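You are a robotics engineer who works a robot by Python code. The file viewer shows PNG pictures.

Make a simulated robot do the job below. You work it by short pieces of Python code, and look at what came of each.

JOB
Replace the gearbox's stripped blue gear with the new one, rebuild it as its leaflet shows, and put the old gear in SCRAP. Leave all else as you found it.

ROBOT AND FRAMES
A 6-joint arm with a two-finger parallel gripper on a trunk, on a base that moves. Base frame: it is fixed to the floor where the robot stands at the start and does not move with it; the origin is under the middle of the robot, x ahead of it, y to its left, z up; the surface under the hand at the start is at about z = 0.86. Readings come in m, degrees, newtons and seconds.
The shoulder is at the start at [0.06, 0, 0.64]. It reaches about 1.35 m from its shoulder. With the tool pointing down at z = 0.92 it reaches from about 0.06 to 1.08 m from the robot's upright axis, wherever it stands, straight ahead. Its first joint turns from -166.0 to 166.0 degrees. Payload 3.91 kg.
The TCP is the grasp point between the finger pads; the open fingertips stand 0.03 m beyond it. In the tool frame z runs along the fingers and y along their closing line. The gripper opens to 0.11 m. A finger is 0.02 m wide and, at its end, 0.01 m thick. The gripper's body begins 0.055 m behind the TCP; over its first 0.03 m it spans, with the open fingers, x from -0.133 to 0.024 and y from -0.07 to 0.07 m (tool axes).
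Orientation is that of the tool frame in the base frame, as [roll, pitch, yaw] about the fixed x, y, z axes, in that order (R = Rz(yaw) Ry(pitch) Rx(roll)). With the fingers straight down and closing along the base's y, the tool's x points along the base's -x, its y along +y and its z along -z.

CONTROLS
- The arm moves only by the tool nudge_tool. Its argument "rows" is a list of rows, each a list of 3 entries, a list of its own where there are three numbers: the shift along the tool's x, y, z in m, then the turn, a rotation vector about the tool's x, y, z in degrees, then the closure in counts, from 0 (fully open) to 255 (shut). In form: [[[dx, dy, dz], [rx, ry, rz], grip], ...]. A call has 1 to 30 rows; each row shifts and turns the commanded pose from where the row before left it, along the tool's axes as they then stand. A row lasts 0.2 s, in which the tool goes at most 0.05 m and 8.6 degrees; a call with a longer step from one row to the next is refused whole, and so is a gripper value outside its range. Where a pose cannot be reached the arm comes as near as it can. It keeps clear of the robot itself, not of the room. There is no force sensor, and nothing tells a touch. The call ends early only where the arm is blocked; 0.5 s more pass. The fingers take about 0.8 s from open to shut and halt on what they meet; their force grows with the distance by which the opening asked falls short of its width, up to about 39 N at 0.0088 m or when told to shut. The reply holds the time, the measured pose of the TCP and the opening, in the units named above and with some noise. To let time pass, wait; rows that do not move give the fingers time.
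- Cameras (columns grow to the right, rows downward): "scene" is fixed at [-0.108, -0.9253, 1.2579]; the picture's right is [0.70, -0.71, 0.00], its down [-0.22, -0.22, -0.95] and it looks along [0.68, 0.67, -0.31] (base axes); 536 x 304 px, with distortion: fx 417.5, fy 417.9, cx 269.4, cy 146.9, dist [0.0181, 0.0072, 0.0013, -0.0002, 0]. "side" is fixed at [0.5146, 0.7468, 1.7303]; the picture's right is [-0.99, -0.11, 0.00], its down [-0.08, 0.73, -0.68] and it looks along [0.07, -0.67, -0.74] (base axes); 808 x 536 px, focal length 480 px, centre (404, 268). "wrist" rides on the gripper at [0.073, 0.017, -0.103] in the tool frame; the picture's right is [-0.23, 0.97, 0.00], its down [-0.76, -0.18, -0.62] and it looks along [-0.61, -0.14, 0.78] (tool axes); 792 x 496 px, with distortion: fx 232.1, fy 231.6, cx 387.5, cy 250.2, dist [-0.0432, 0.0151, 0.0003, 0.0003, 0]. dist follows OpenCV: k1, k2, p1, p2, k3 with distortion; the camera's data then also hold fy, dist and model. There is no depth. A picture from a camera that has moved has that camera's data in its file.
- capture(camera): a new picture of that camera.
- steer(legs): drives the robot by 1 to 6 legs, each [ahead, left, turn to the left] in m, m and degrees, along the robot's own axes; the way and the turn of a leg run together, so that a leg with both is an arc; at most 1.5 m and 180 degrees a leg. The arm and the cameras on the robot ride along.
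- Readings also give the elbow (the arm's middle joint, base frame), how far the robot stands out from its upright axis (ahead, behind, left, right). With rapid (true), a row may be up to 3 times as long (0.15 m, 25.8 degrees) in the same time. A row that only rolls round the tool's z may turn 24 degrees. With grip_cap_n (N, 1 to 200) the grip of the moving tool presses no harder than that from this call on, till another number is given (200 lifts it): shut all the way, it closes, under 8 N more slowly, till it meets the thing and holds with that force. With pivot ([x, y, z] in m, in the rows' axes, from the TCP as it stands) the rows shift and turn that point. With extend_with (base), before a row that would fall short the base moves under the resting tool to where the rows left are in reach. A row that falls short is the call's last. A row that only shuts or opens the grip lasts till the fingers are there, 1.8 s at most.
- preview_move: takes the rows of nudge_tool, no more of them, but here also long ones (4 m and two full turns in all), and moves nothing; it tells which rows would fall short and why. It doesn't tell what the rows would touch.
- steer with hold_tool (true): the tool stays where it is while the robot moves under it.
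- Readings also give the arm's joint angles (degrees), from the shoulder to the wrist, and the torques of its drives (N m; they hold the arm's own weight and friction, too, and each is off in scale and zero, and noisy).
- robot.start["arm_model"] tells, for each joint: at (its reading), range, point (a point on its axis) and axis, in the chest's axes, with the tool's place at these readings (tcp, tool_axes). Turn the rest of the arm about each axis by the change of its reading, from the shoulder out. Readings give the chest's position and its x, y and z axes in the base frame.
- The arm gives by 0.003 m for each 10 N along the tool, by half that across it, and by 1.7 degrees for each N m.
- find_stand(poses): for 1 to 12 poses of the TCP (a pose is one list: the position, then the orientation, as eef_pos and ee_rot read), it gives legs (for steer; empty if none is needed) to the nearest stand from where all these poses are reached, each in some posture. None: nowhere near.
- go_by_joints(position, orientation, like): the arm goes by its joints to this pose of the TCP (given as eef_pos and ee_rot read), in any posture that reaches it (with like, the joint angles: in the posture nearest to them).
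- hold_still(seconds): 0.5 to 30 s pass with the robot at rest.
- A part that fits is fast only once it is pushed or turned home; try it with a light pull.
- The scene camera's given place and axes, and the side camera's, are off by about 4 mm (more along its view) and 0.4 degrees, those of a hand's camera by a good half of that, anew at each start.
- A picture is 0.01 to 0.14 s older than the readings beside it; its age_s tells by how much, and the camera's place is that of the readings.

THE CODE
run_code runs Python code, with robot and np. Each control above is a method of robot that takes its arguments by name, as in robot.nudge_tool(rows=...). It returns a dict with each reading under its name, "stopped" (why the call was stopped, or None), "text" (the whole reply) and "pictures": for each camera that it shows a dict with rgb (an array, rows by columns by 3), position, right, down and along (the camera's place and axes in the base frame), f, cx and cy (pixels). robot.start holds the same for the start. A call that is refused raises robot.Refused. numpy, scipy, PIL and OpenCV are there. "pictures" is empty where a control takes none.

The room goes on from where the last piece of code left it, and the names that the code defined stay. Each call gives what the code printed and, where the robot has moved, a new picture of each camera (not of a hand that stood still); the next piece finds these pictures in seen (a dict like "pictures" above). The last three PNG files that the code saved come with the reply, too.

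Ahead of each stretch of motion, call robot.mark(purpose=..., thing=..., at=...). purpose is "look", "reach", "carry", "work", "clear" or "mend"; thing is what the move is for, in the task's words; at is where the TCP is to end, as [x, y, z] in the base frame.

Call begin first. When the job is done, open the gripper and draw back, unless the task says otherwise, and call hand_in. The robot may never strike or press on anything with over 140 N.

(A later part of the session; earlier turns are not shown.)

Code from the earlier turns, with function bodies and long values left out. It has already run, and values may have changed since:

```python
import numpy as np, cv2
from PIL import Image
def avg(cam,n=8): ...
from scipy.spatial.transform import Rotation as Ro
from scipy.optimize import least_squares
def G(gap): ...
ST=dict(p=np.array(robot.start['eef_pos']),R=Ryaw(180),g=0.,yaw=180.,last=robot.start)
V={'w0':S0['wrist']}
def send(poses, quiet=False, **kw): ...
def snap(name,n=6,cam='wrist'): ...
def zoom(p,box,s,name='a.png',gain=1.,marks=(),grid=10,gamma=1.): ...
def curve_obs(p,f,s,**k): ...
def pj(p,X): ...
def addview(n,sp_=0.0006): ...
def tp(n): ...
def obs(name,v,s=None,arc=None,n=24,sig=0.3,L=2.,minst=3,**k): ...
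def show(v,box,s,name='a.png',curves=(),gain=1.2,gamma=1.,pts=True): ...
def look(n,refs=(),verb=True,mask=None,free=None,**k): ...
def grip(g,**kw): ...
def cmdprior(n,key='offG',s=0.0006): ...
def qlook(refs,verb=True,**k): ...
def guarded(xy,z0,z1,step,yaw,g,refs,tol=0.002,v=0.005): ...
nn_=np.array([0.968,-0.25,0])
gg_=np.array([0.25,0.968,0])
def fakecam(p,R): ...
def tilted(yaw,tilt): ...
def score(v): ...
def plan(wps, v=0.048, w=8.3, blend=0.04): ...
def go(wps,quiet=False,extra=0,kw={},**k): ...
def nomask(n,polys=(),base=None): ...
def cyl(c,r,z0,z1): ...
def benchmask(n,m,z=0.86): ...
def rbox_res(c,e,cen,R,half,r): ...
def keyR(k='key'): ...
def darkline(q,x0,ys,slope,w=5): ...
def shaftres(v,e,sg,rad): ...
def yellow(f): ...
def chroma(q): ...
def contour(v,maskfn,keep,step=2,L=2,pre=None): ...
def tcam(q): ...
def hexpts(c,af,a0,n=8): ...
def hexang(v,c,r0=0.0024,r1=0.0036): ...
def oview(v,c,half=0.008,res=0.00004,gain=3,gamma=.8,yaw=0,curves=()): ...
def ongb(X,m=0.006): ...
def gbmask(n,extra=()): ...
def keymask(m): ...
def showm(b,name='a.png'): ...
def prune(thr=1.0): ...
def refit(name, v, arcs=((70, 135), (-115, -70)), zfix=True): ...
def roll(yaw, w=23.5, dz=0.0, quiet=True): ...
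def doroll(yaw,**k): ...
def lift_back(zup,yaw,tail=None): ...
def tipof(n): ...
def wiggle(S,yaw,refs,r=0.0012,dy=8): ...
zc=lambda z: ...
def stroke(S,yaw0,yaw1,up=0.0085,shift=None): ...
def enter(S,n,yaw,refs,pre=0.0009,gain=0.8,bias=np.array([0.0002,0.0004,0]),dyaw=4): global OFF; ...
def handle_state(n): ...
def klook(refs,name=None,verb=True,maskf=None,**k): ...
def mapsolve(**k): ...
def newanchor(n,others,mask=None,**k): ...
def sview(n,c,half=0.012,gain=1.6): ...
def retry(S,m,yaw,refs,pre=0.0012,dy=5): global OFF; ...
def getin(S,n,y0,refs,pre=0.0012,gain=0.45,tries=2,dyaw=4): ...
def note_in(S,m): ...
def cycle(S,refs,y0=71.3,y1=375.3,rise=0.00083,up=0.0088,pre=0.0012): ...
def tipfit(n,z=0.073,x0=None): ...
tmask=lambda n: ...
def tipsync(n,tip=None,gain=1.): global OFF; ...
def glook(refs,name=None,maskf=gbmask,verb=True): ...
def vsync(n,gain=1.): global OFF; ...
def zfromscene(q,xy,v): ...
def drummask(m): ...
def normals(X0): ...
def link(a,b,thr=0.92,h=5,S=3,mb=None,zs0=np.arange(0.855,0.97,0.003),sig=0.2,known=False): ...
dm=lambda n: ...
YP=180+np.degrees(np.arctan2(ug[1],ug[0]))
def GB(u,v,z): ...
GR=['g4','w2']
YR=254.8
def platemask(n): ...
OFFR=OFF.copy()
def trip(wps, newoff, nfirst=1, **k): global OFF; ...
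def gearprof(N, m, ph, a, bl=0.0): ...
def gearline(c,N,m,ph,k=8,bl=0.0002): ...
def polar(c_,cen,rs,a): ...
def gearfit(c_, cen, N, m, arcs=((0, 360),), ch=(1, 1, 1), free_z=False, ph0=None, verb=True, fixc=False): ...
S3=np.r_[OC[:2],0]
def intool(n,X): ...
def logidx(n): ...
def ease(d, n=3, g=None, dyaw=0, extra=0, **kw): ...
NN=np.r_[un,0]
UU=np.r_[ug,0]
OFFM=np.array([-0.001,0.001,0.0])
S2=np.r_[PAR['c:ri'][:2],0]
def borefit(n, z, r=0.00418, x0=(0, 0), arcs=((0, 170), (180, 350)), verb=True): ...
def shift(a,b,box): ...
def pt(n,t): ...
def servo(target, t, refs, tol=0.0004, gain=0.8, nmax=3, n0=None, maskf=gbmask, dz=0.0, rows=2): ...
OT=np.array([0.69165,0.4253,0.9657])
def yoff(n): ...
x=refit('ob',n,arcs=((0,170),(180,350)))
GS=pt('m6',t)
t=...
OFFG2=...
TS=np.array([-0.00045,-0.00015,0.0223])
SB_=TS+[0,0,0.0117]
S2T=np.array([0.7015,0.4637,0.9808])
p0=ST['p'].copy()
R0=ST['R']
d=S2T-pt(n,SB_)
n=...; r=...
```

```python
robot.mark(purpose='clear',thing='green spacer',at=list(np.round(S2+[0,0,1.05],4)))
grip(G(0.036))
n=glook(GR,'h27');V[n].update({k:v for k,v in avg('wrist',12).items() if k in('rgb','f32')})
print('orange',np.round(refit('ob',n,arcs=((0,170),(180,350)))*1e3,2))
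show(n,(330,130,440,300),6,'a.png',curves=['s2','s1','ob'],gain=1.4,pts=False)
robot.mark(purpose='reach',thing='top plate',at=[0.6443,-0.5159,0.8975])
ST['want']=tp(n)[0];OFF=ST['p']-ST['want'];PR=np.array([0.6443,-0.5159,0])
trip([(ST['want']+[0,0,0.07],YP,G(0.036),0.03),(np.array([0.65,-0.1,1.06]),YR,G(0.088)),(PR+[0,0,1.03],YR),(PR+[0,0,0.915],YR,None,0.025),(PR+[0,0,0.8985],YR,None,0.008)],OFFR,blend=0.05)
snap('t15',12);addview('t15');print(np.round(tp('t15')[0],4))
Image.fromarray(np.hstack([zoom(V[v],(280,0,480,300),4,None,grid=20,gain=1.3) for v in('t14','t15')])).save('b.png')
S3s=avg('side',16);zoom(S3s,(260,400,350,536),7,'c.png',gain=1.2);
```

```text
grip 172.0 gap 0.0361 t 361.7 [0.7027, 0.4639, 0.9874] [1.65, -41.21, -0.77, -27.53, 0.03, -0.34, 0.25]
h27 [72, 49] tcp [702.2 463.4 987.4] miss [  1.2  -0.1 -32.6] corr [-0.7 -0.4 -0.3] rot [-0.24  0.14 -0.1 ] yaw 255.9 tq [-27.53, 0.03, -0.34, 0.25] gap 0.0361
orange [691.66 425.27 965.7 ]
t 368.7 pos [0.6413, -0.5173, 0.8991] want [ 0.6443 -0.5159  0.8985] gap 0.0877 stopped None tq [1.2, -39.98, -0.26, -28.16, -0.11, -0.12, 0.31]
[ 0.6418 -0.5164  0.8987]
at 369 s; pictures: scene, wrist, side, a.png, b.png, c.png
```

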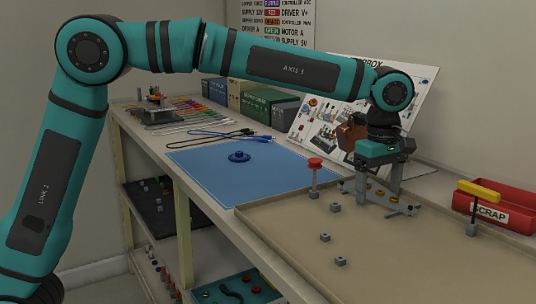

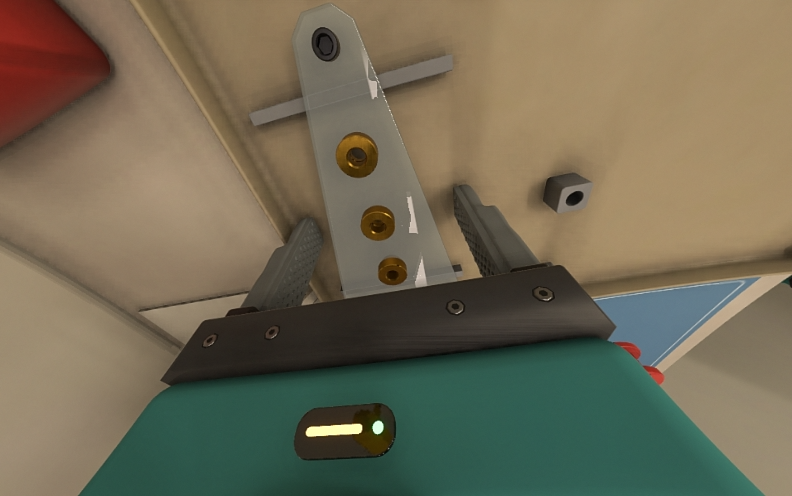

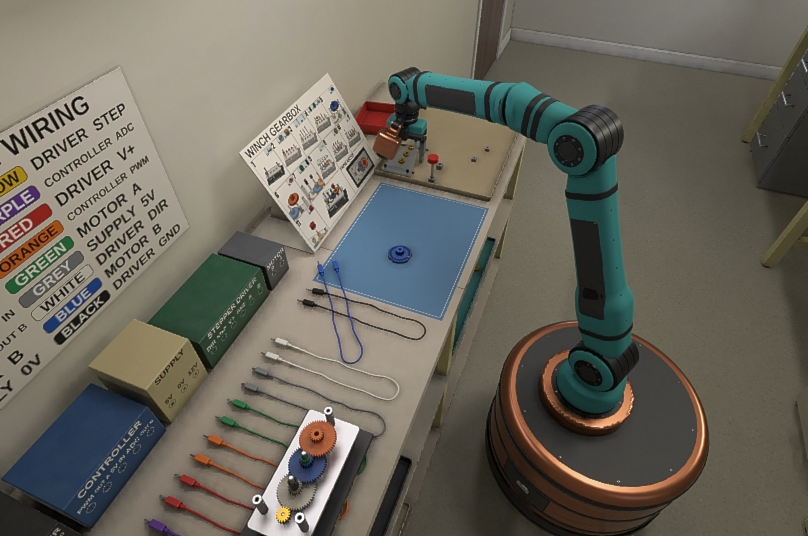

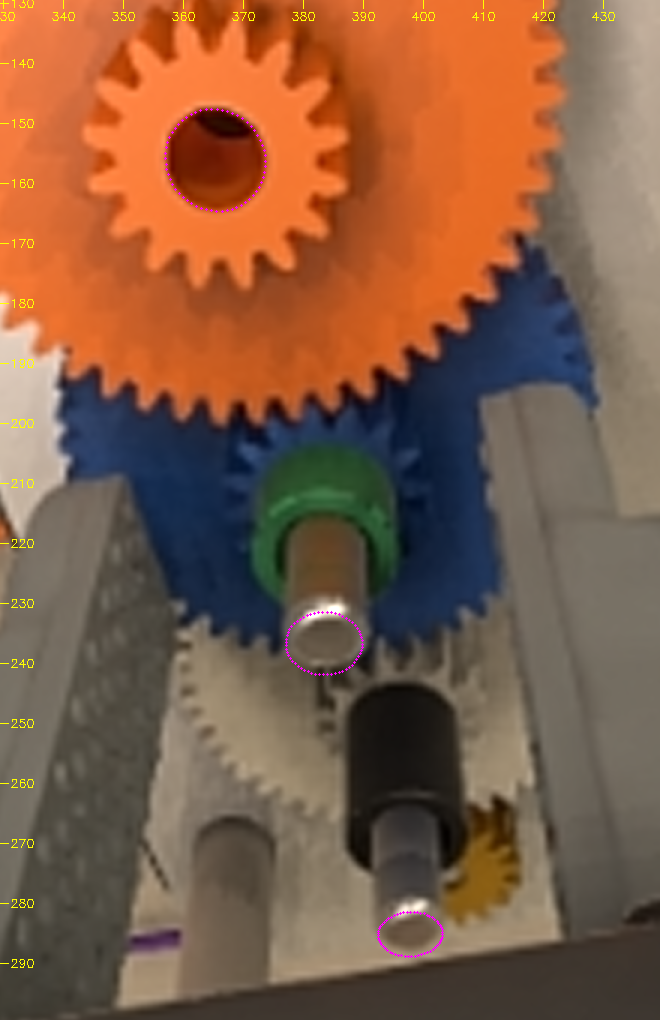

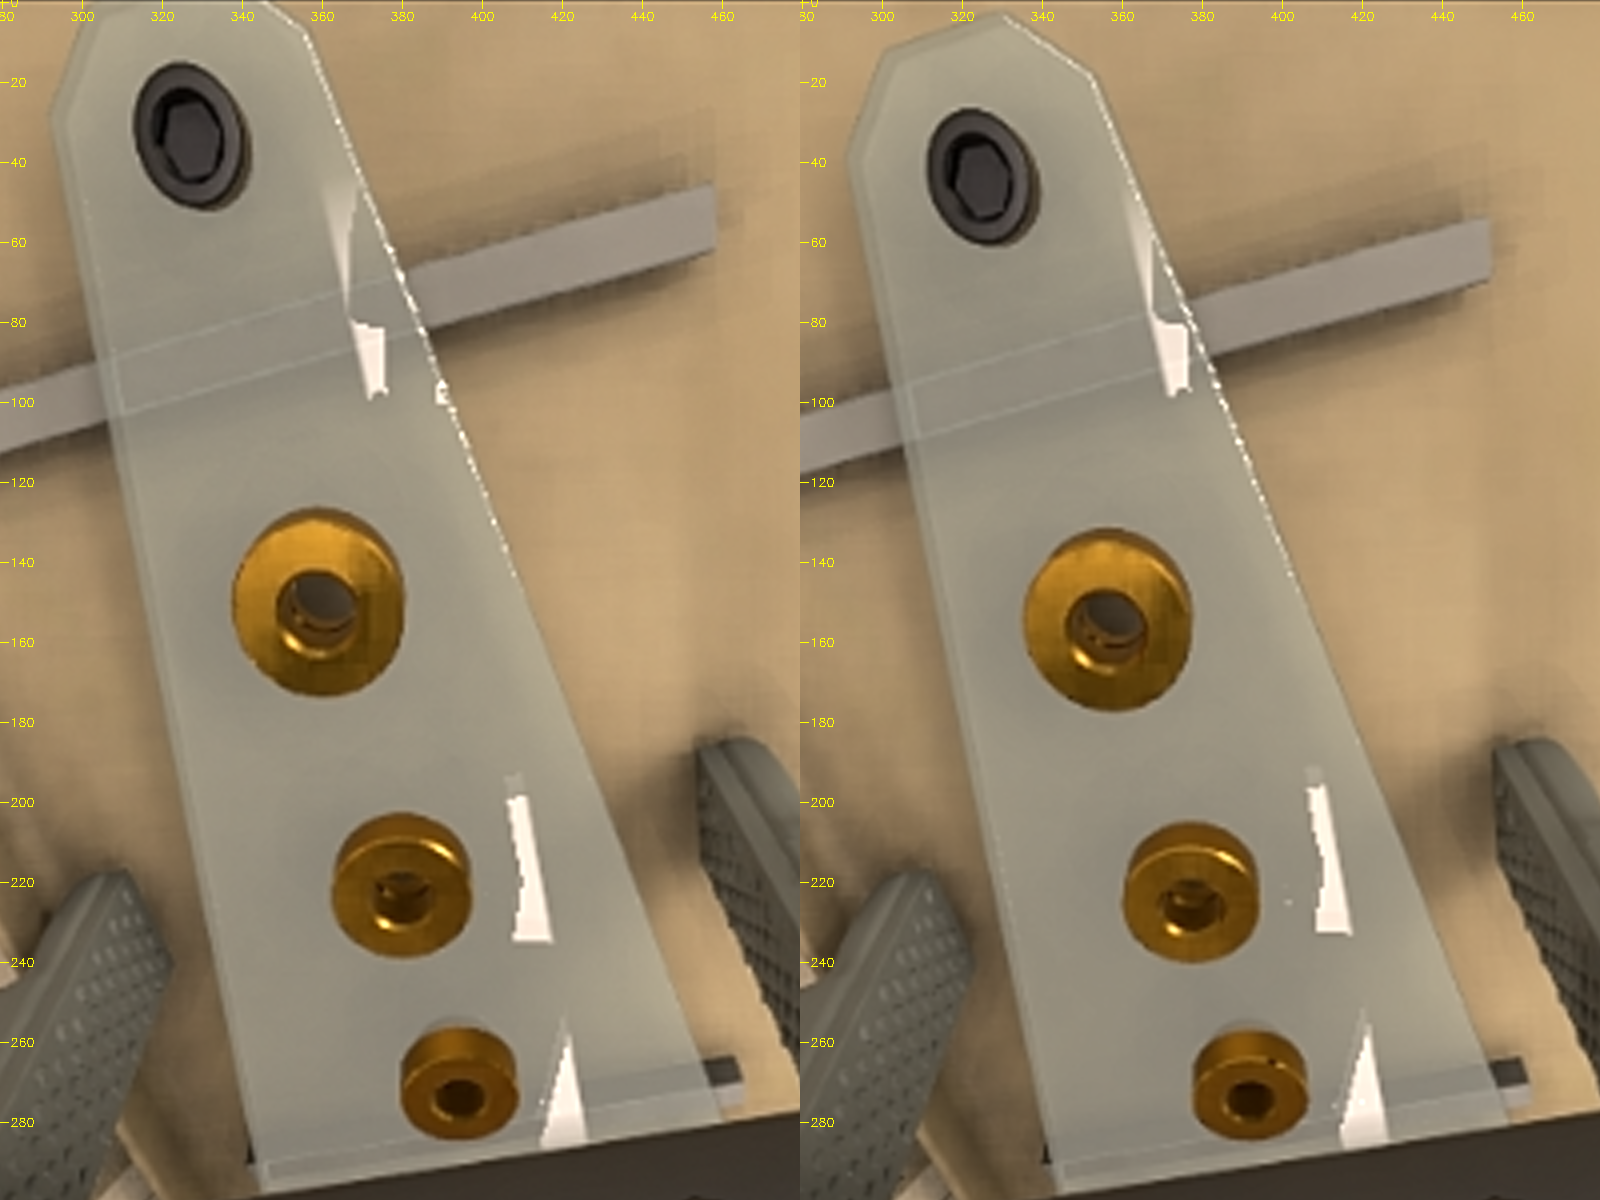

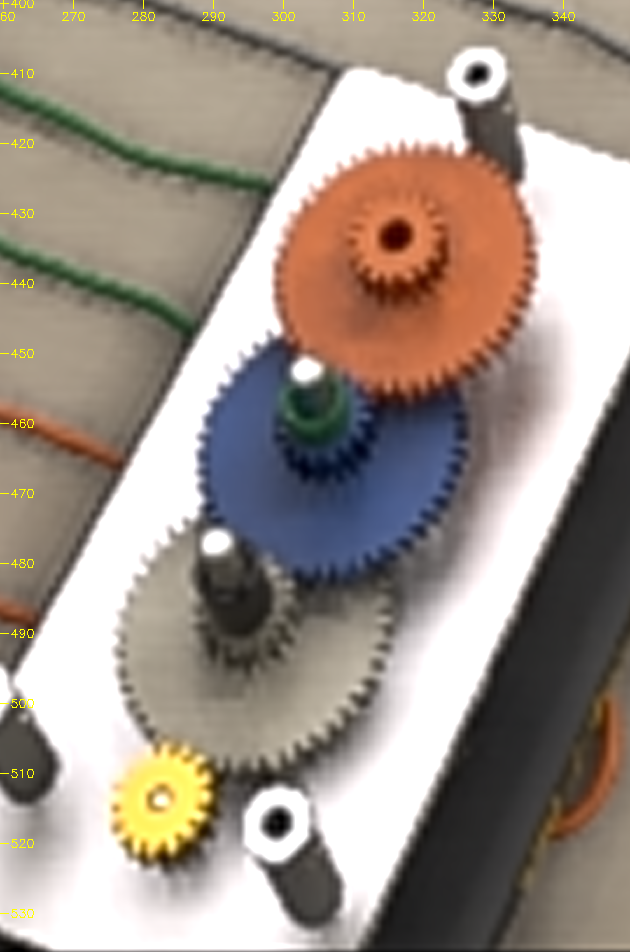

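```python
def platepts(x,k,r,s):
    # bushing k (0: output, 1: middle, 2: motor side) flange top circle in tool axes
    Rm=Ro.from_euler('zy',[x[3],x[4]]).as_matrix()
    L=np.c_[(1-k)*0.0396+r*np.cos(s),r*np.sin(s),0*s]
    return x[:3]+L@Rm.T
def platefit(n,x0=(0.0048,0,0.0134,0,0),spitch=0.003,verb=True,ret=False):
    c=tcam(V[n]);x=np.array(x0,float);s=np.radians(np.linspace(75,310,22))
    for it in range(5):
        E=[]
        for k in range(3):
            e,nn,st=curve_obs(c,lambda s:platepts(x,k,0.0098,s),s,L=(5,3,2,1.5,1.5)[it],ch=(0.5,0.3,-1),sign=0);E.append((e,nn,st>2))
        def f(x): return np.r_[np.concatenate([((pj(c,platepts(x,k,0.0098,s))-E[k][0])*E[k][1]).sum(1)*E[k][2]/0.25 for k in range(3)]),x[4]/spitch]
        so=least_squares(f,x,x_scale=[1e-3]*3+[1e-2]*2,loss='soft_l1');x=so.x
    if verb: print(n,'xyz',np.round(x[:3]*1e3,2),'yaw,pitch',np.round(np.degrees(x[3:]),2),'rms',np.sqrt((so.fun**2).mean()).round(2))
    return x
PF={}
for n in('g5','g6','g7','t12','t13','t14'): PF[n]=platefit(n)
PF['t15']=platefit('t15',x0=(0.003,-0.002,0.0145,0,0))
s=np.linspace(0,6.28,40)
Image.fromarray(np.hstack([zoom(V[v],(320,115,430,295),6,None,grid=20,gain=1.3,marks=[(pj(tcam(V[v]),platepts(PF[v],k,0.0098,s)),(255,0,255)) for k in range(3)]) for v in('g5','t15')])).save('a.png')
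```

```text
g5 xyz [ 4.93  0.04 13.25] yaw,pitch [0.04 0.06] rms 1.03
g6 xyz [ 4.9   0.02 13.3 ] yaw,pitch [0.04 0.04] rms 1.0
g7 xyz [ 4.87  0.01 13.36] yaw,pitch [ 0.02 -0.  ] rms 0.95
t12 xyz [ 4.57  0.01 13.67] yaw,pitch [ 0.19 -0.04] rms 1.22
t13 xyz [ 4.52  0.01 13.7 ] yaw,pitch [0.18 0.  ] rms 1.3
t14 xyz [ 4.72 -0.2  11.71] yaw,pitch [0.2  0.06] rms 0.93
t15 xyz [ 2.59 -2.33 13.94] yaw,pitch [0.1  0.14] rms 1.3
at 369 s; pictures: a.png
```

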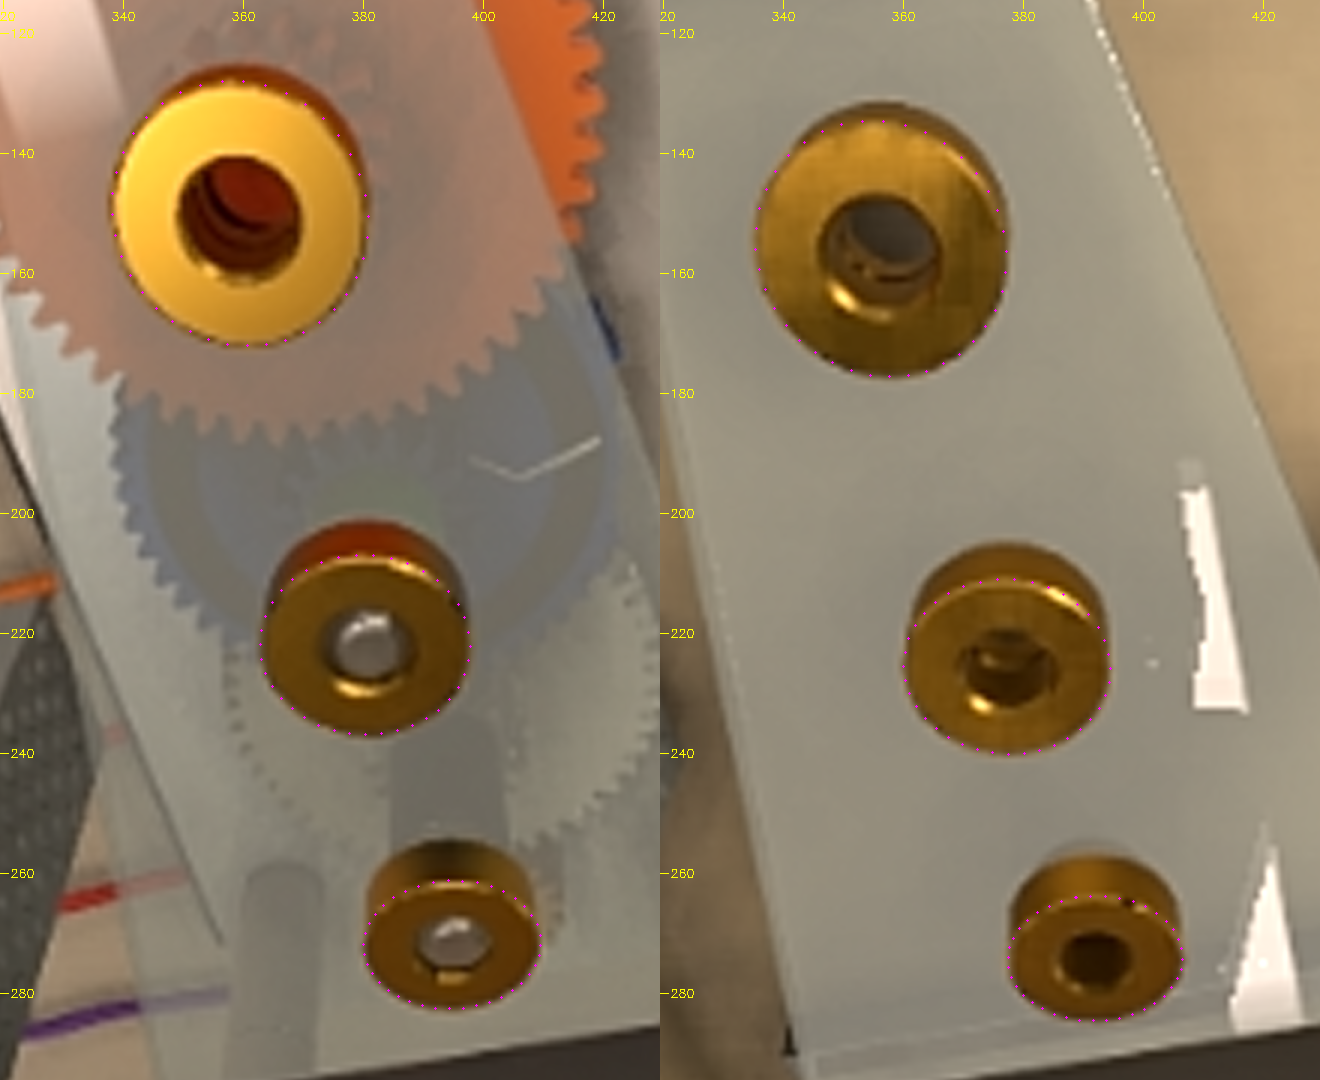

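```python
p,R=tp('t15');d=R@(PF['t15'][:3]-PF['g5'][:3]);print(np.round(d*1e3,2))
ease(d*[0.9,0.9,1],2,g=G(0.078))
snap('t16',8);addview('t16');PF['t16']=platefit('t16')
if abs(PF['t16'][1])<0.0015 and abs(PF['t16'][0]-0.0049)<0.002:
    grip(255,grip_cap_n=200)
    snap('t17',8);addview('t17');PF['t17']=platefit('t17')
    Image.fromarray(np.hstack([zoom(V[v],(280,0,480,300),4,None,grid=20,gain=1.3) for v in('t13','t17')])).save('b.png')
```

```text
[ 2.9   1.63 -0.7 ]
t16 xyz [ 5.07 -0.58 13.87] yaw,pitch [0.04 0.02] rms 1.01
grip 255 gap 0.0677 t 370.4 [0.6449, -0.5153, 0.8977] [1.46, -40.26, -0.33, -28.4, -0.15, -0.21, 0.44]
t17 xyz [ 5.28 -0.05 13.54] yaw,pitch [0.03 0.04] rms 0.78
at 370 s; pictures: scene, wrist, side, b.png
```

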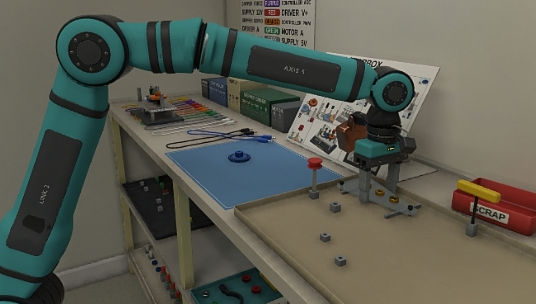

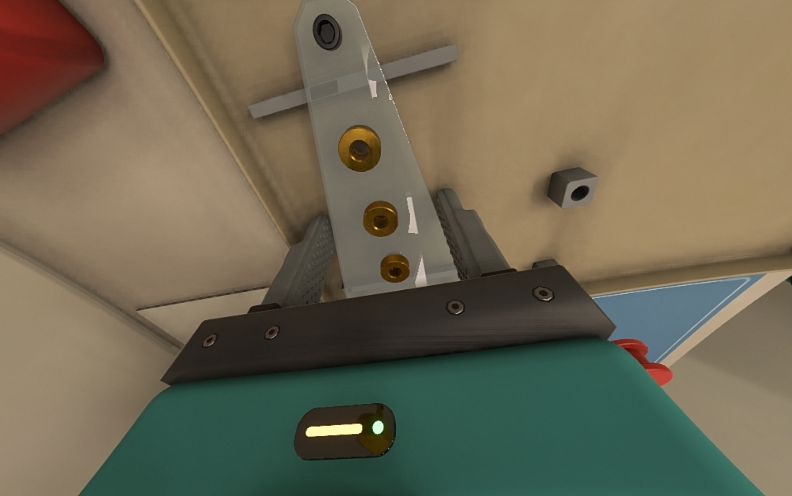

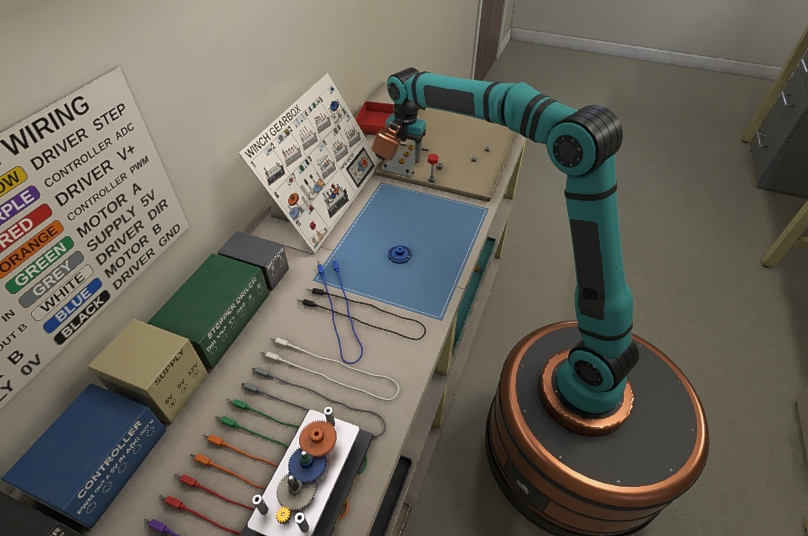

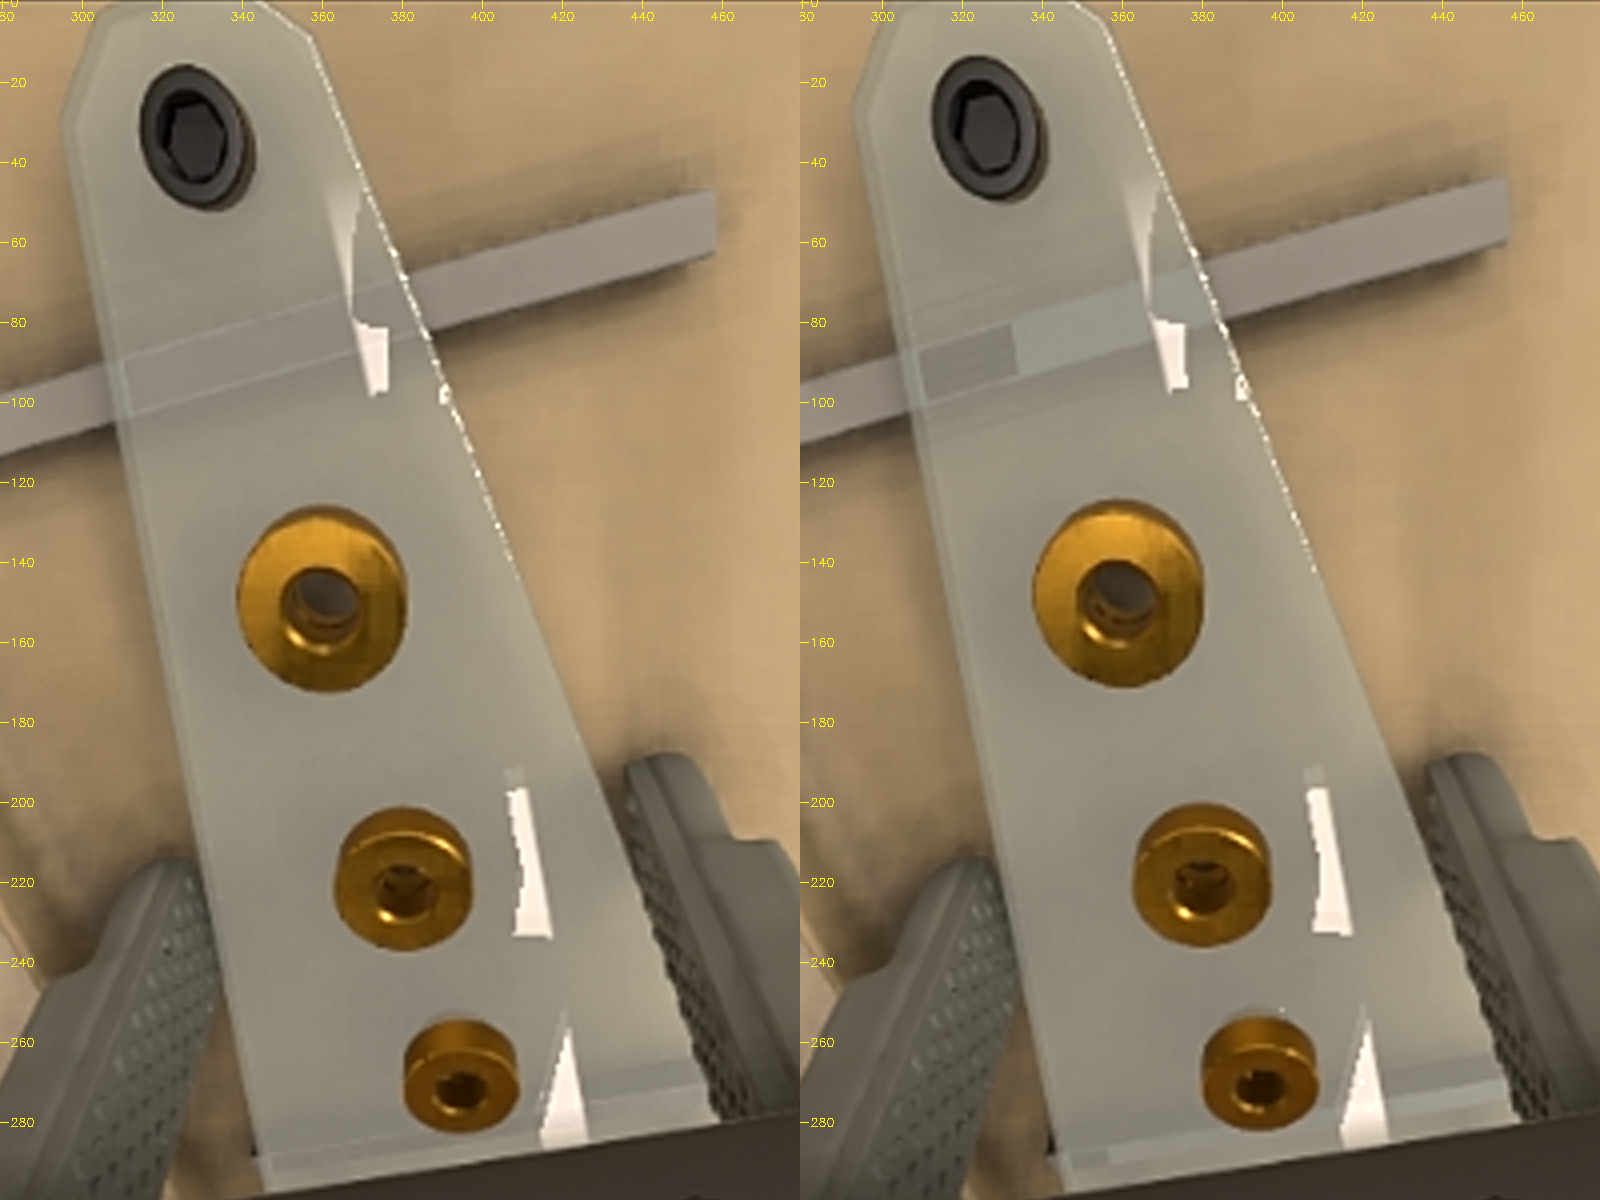

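```python
robot.mark(purpose='carry',thing='top plate',at=[0.7026,0.468,0.9941])
ST['want']=ST['p']-OFF;tgt=np.array([0.7026,0.468,0])
trip([(ST['want']+[0,0,0.012],YR,None,0.008),(ST['want']+[0,0,0.14],YR),(np.array([0.65,-0.1,1.075]),YP),(tgt+[0,0,1.075],YP),(tgt+[0,0,1.03],YP,None,0.015),(tgt+[0,0,1.014],YP,None,0.006)],OFFG2,blend=0.05,nfirst=2,v=0.044)
n=glook(GR,'p1');V[n].update({k:v for k,v in avg('wrist',12).items() if k in('rgb','f32')})
PF[n]=platefit(n)
def plateworld(n,x=None):
    x=PF[n] if x is None else x;p,R=tp(n);return np.array([p+R@platepts(x,k,0,np.zeros(1))[0] for k in range(3)])
PW=plateworld('g5');print(np.round(PW*1e3,2));print(np.round((PW-plateworld(n))*1e3,2))
show(n,(280,0,480,300),4,'a.png',curves=['s2','s1','ob','pC'],gain=1.2,pts=False);zoom(avg('side',8),(240,395,380,536),6,'b.png',gain=1.2);
```

```text
t 379.4 pos [0.7023, 0.4672, 1.0146] want [0.7026 0.468  1.014 ] gap 0.0677 stopped None tq [1.53, -42.47, 0.62, -28.28, 0.01, -0.29, 0.35]
p1 [92, 59] tcp [ 702.4  467.6 1014.4] miss [-0.2 -0.4  0.4] corr [-0.6 -0.6  0.3] rot [-0.33  0.22 -0.1 ] yaw 255.9 tq [-28.28, 0.01, -0.29, 0.35] gap 0.0677
p1 xyz [ 5.23 -0.09 13.51] yaw,pitch [-0.01  0.07] rms 0.99
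[[691.64 424.83 981.1 ]
 [701.36 463.22 980.87]
 [711.08 501.61 980.64]]
[[  0.21   0.78 -20.12]
 [  0.2    0.79 -20.04]
 [  0.19   0.79 -19.97]]
at 379 s; pictures: scene, wrist, side, a.png, b.png
```

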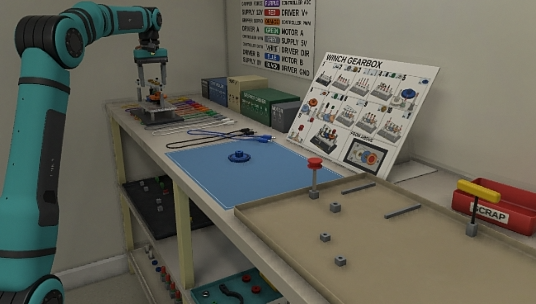

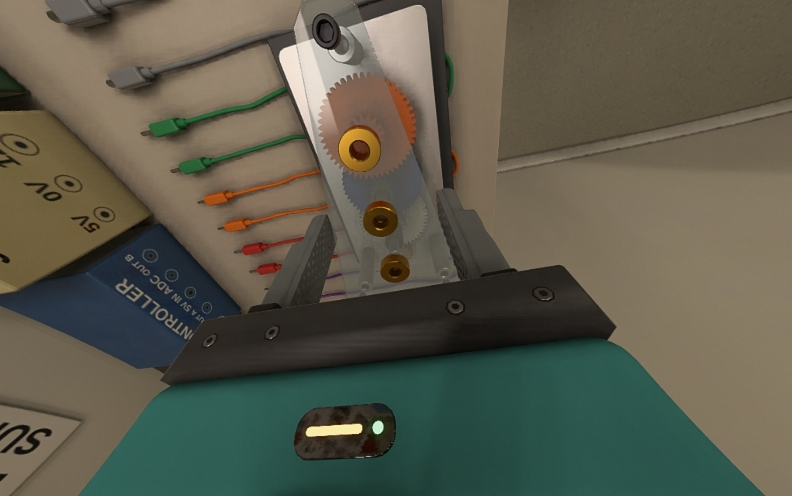

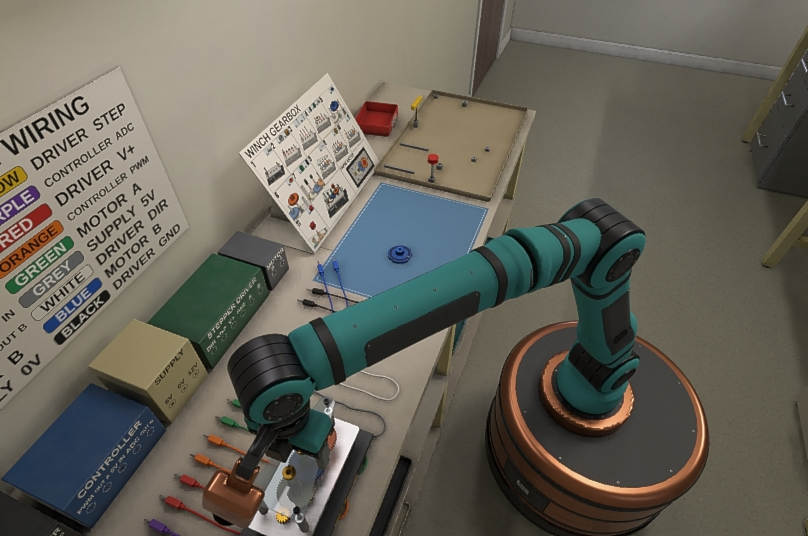

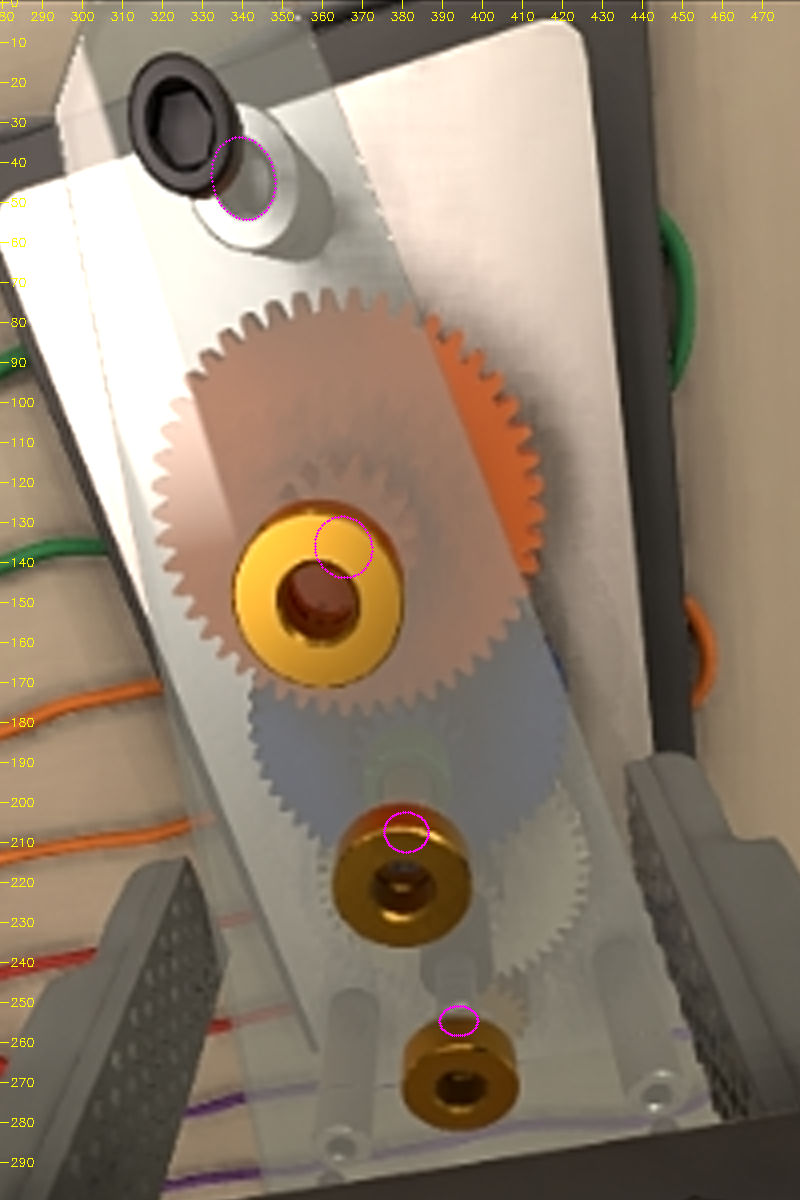

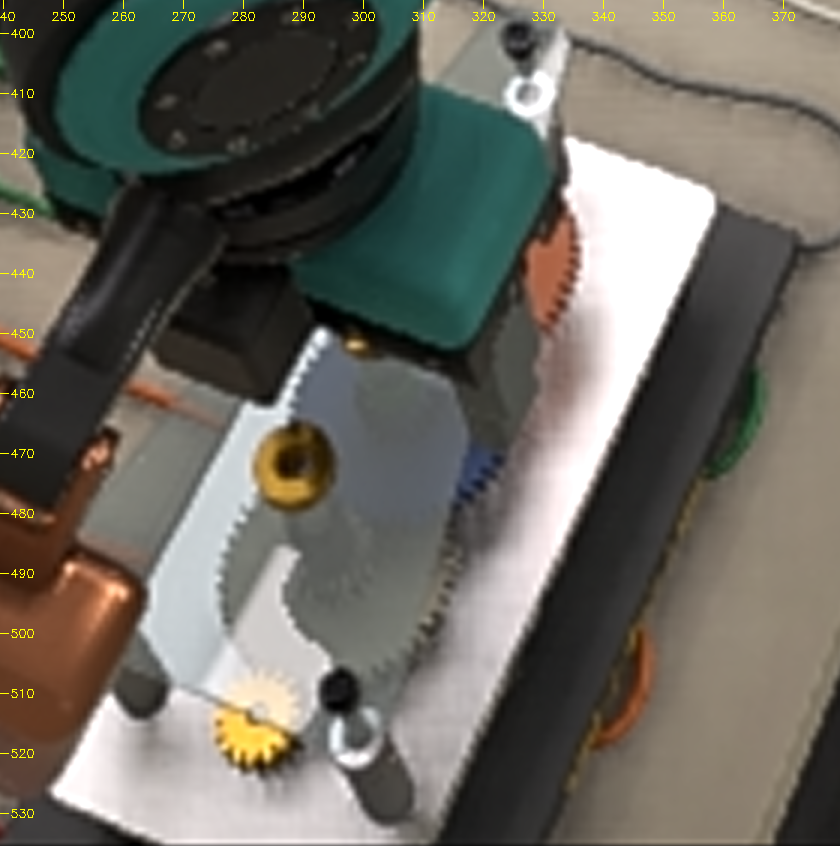

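```python
PT=np.array([0.7014,0.46365,0.98087]);TP=PF['p1'][:3].copy()
d=PT-pt('p1',TP)
ease([0.9*d[0],0.9*d[1],-0.0035],3)
n=glook(GR,'p2',verb=False);d=PT-pt(n,TP);print('to go',np.round(d*1e3,2))
n,d=servo(PT,TP,GR,n0=n,nmax=2,tol=0.0006)
if np.hypot(*d[:2])<0.0007:
    robot.mark(purpose='work',thing='top plate',at=[0.7026,0.4684,0.9941])
    r=ease([0.5*d[0],0.5*d[1],-0.006],4)
    n=glook(GR,'p3',verb=False);d=PT-pt(n,TP);print('to go',np.round(d*1e3,2),r['joint torques']);PF[n]=platefit(n)
Image.fromarray(np.hstack([zoom(V[v],(280,0,480,300),4,None,grid=20,gain=1.2) for v in('p1',n)])).save('a.png');zoom(avg('side',8),(240,395,380,536),6,'b.png',gain=1.2);
```

```text
to go [  0.78   0.57 -15.75]
v124 to go [  1.08   0.61 -15.94] [-29.36, 0.05, -0.32]
v125 to go [ -0.39  -0.72 -16.11] [-29.6, -0.08, -0.21]
at 382 s; pictures: scene, wrist, side, a.png, b.png
```

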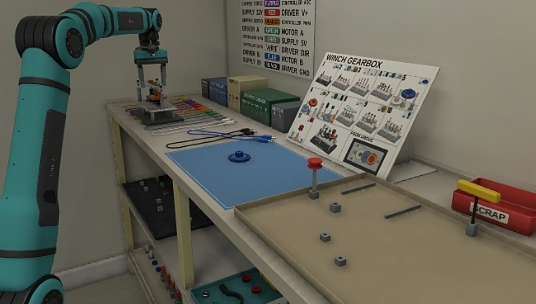

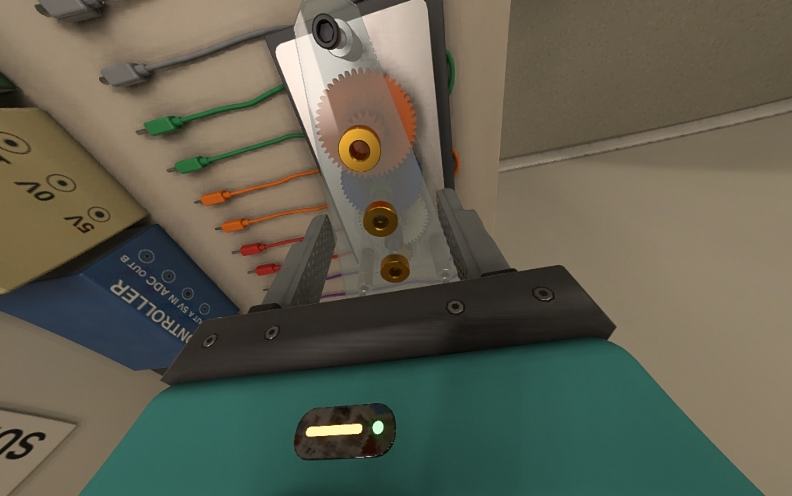

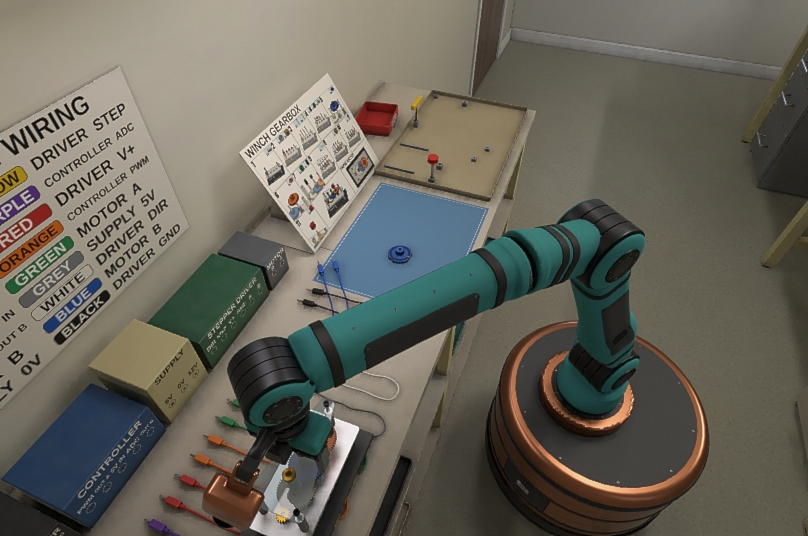

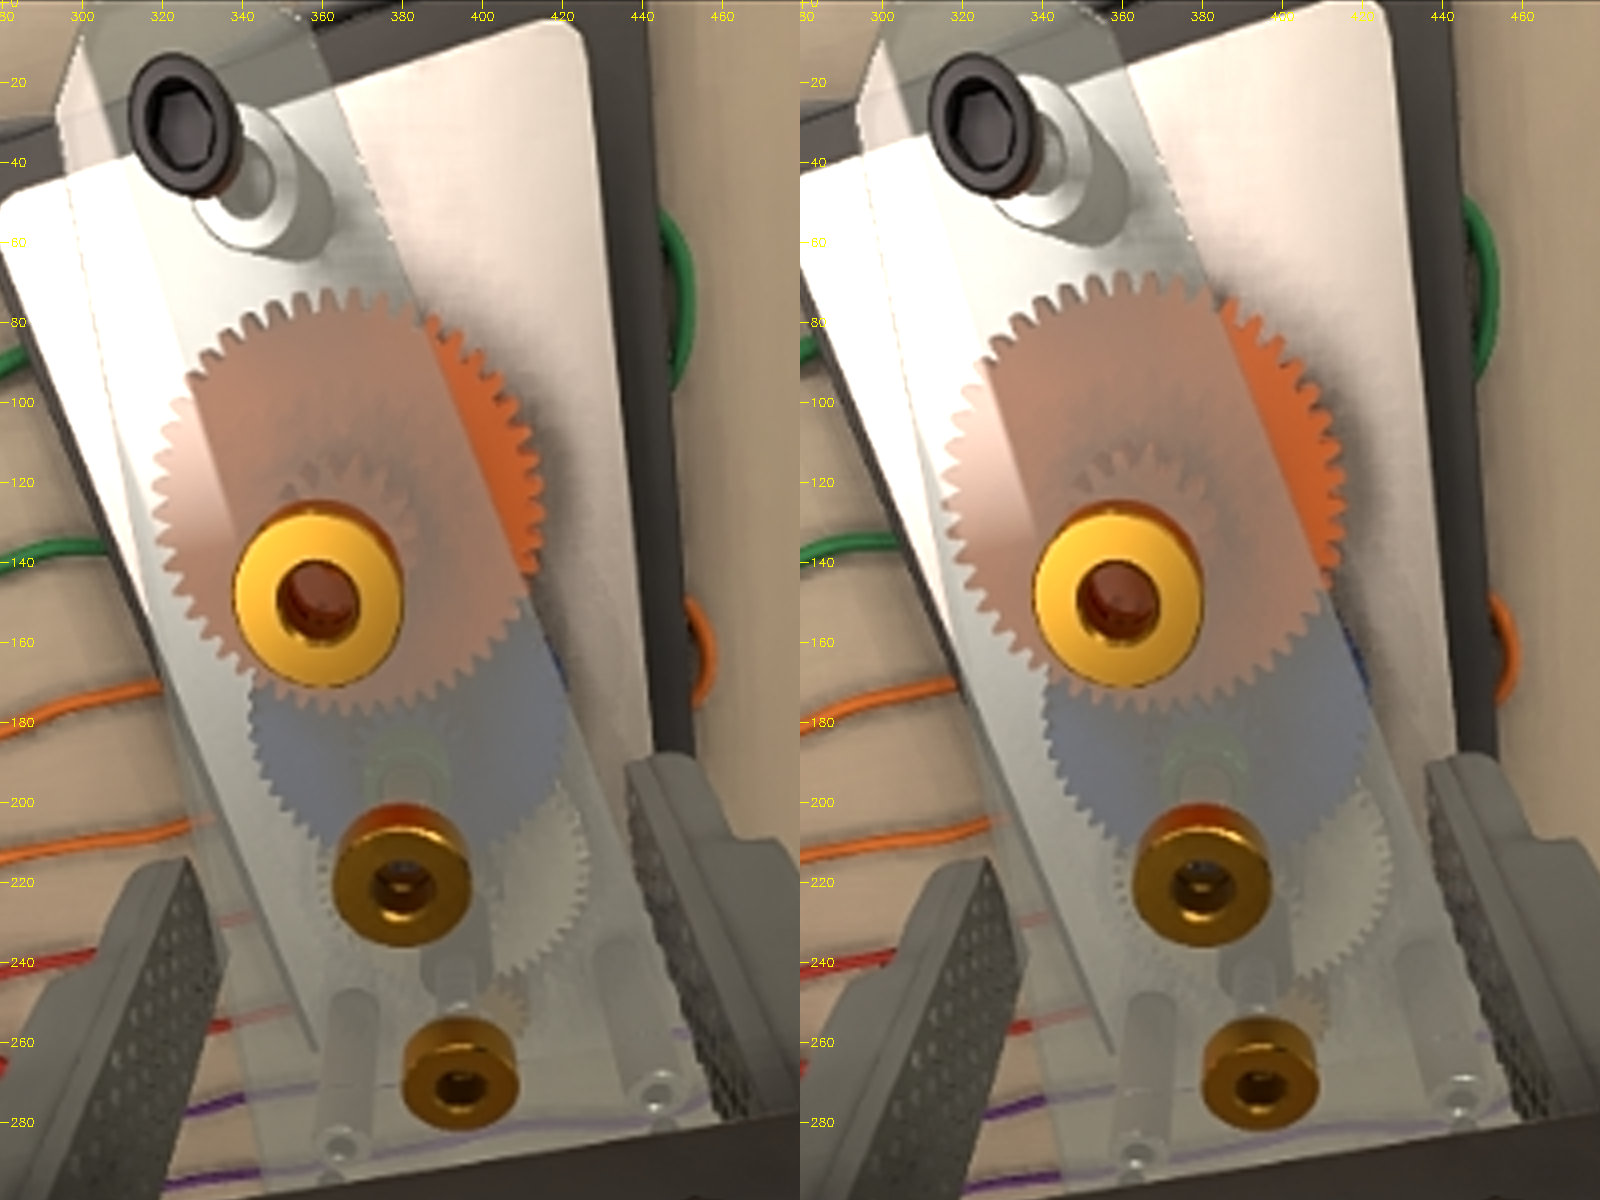

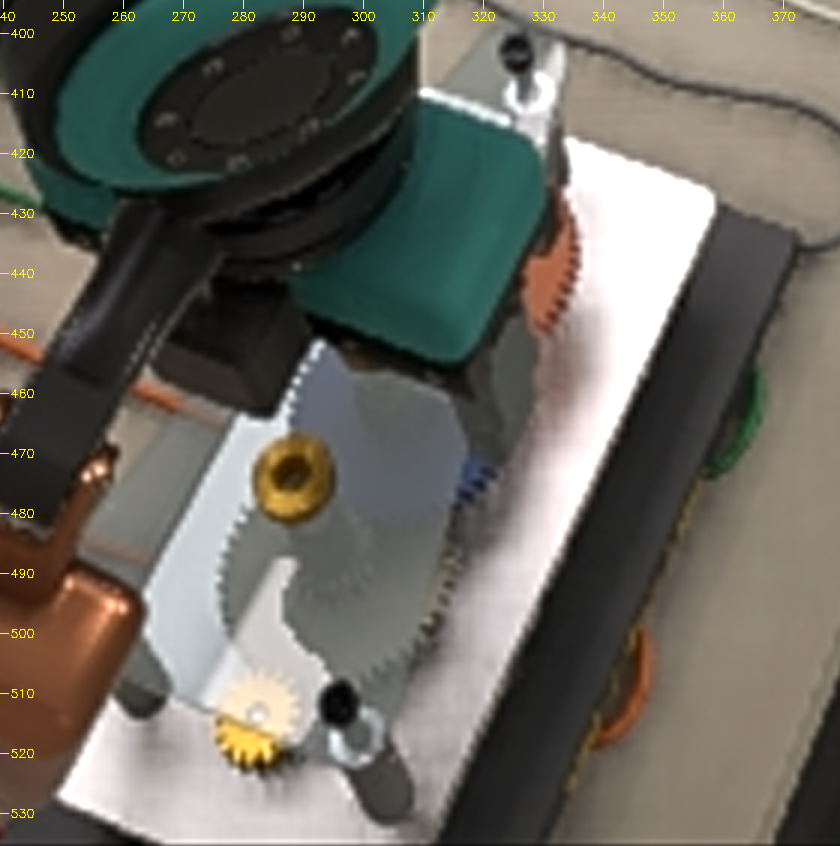

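```python
robot.mark(purpose='work',thing='top plate',at=[0.7026,0.4684,0.9941])
r=ease([0.7*d[0],0.7*d[1],-0.0062],4)
n=glook(GR,'p3',verb=False);d=PT-pt(n,TP);print('to go',np.round(d*1e3,2),r['joint torques']);PF[n]=platefit(n)
Image.fromarray(np.hstack([zoom(V[v],(280,0,480,300),4,None,grid=20,gain=1.2) for v in('p1',n)])).save('a.png');zoom(avg('side',8),(240,395,380,536),6,'b.png',gain=1.2);
```

```text
to go [ -0.51   0.51 -10.22] [1.64, -42.25, 0.25, -29.56, -0.14, -0.34, 0.36]
p3 xyz [ 5.26 -0.08 13.47] yaw,pitch [0.  0.1] rms 1.0
at 383 s; pictures: scene, wrist, side, a.png, b.png
```

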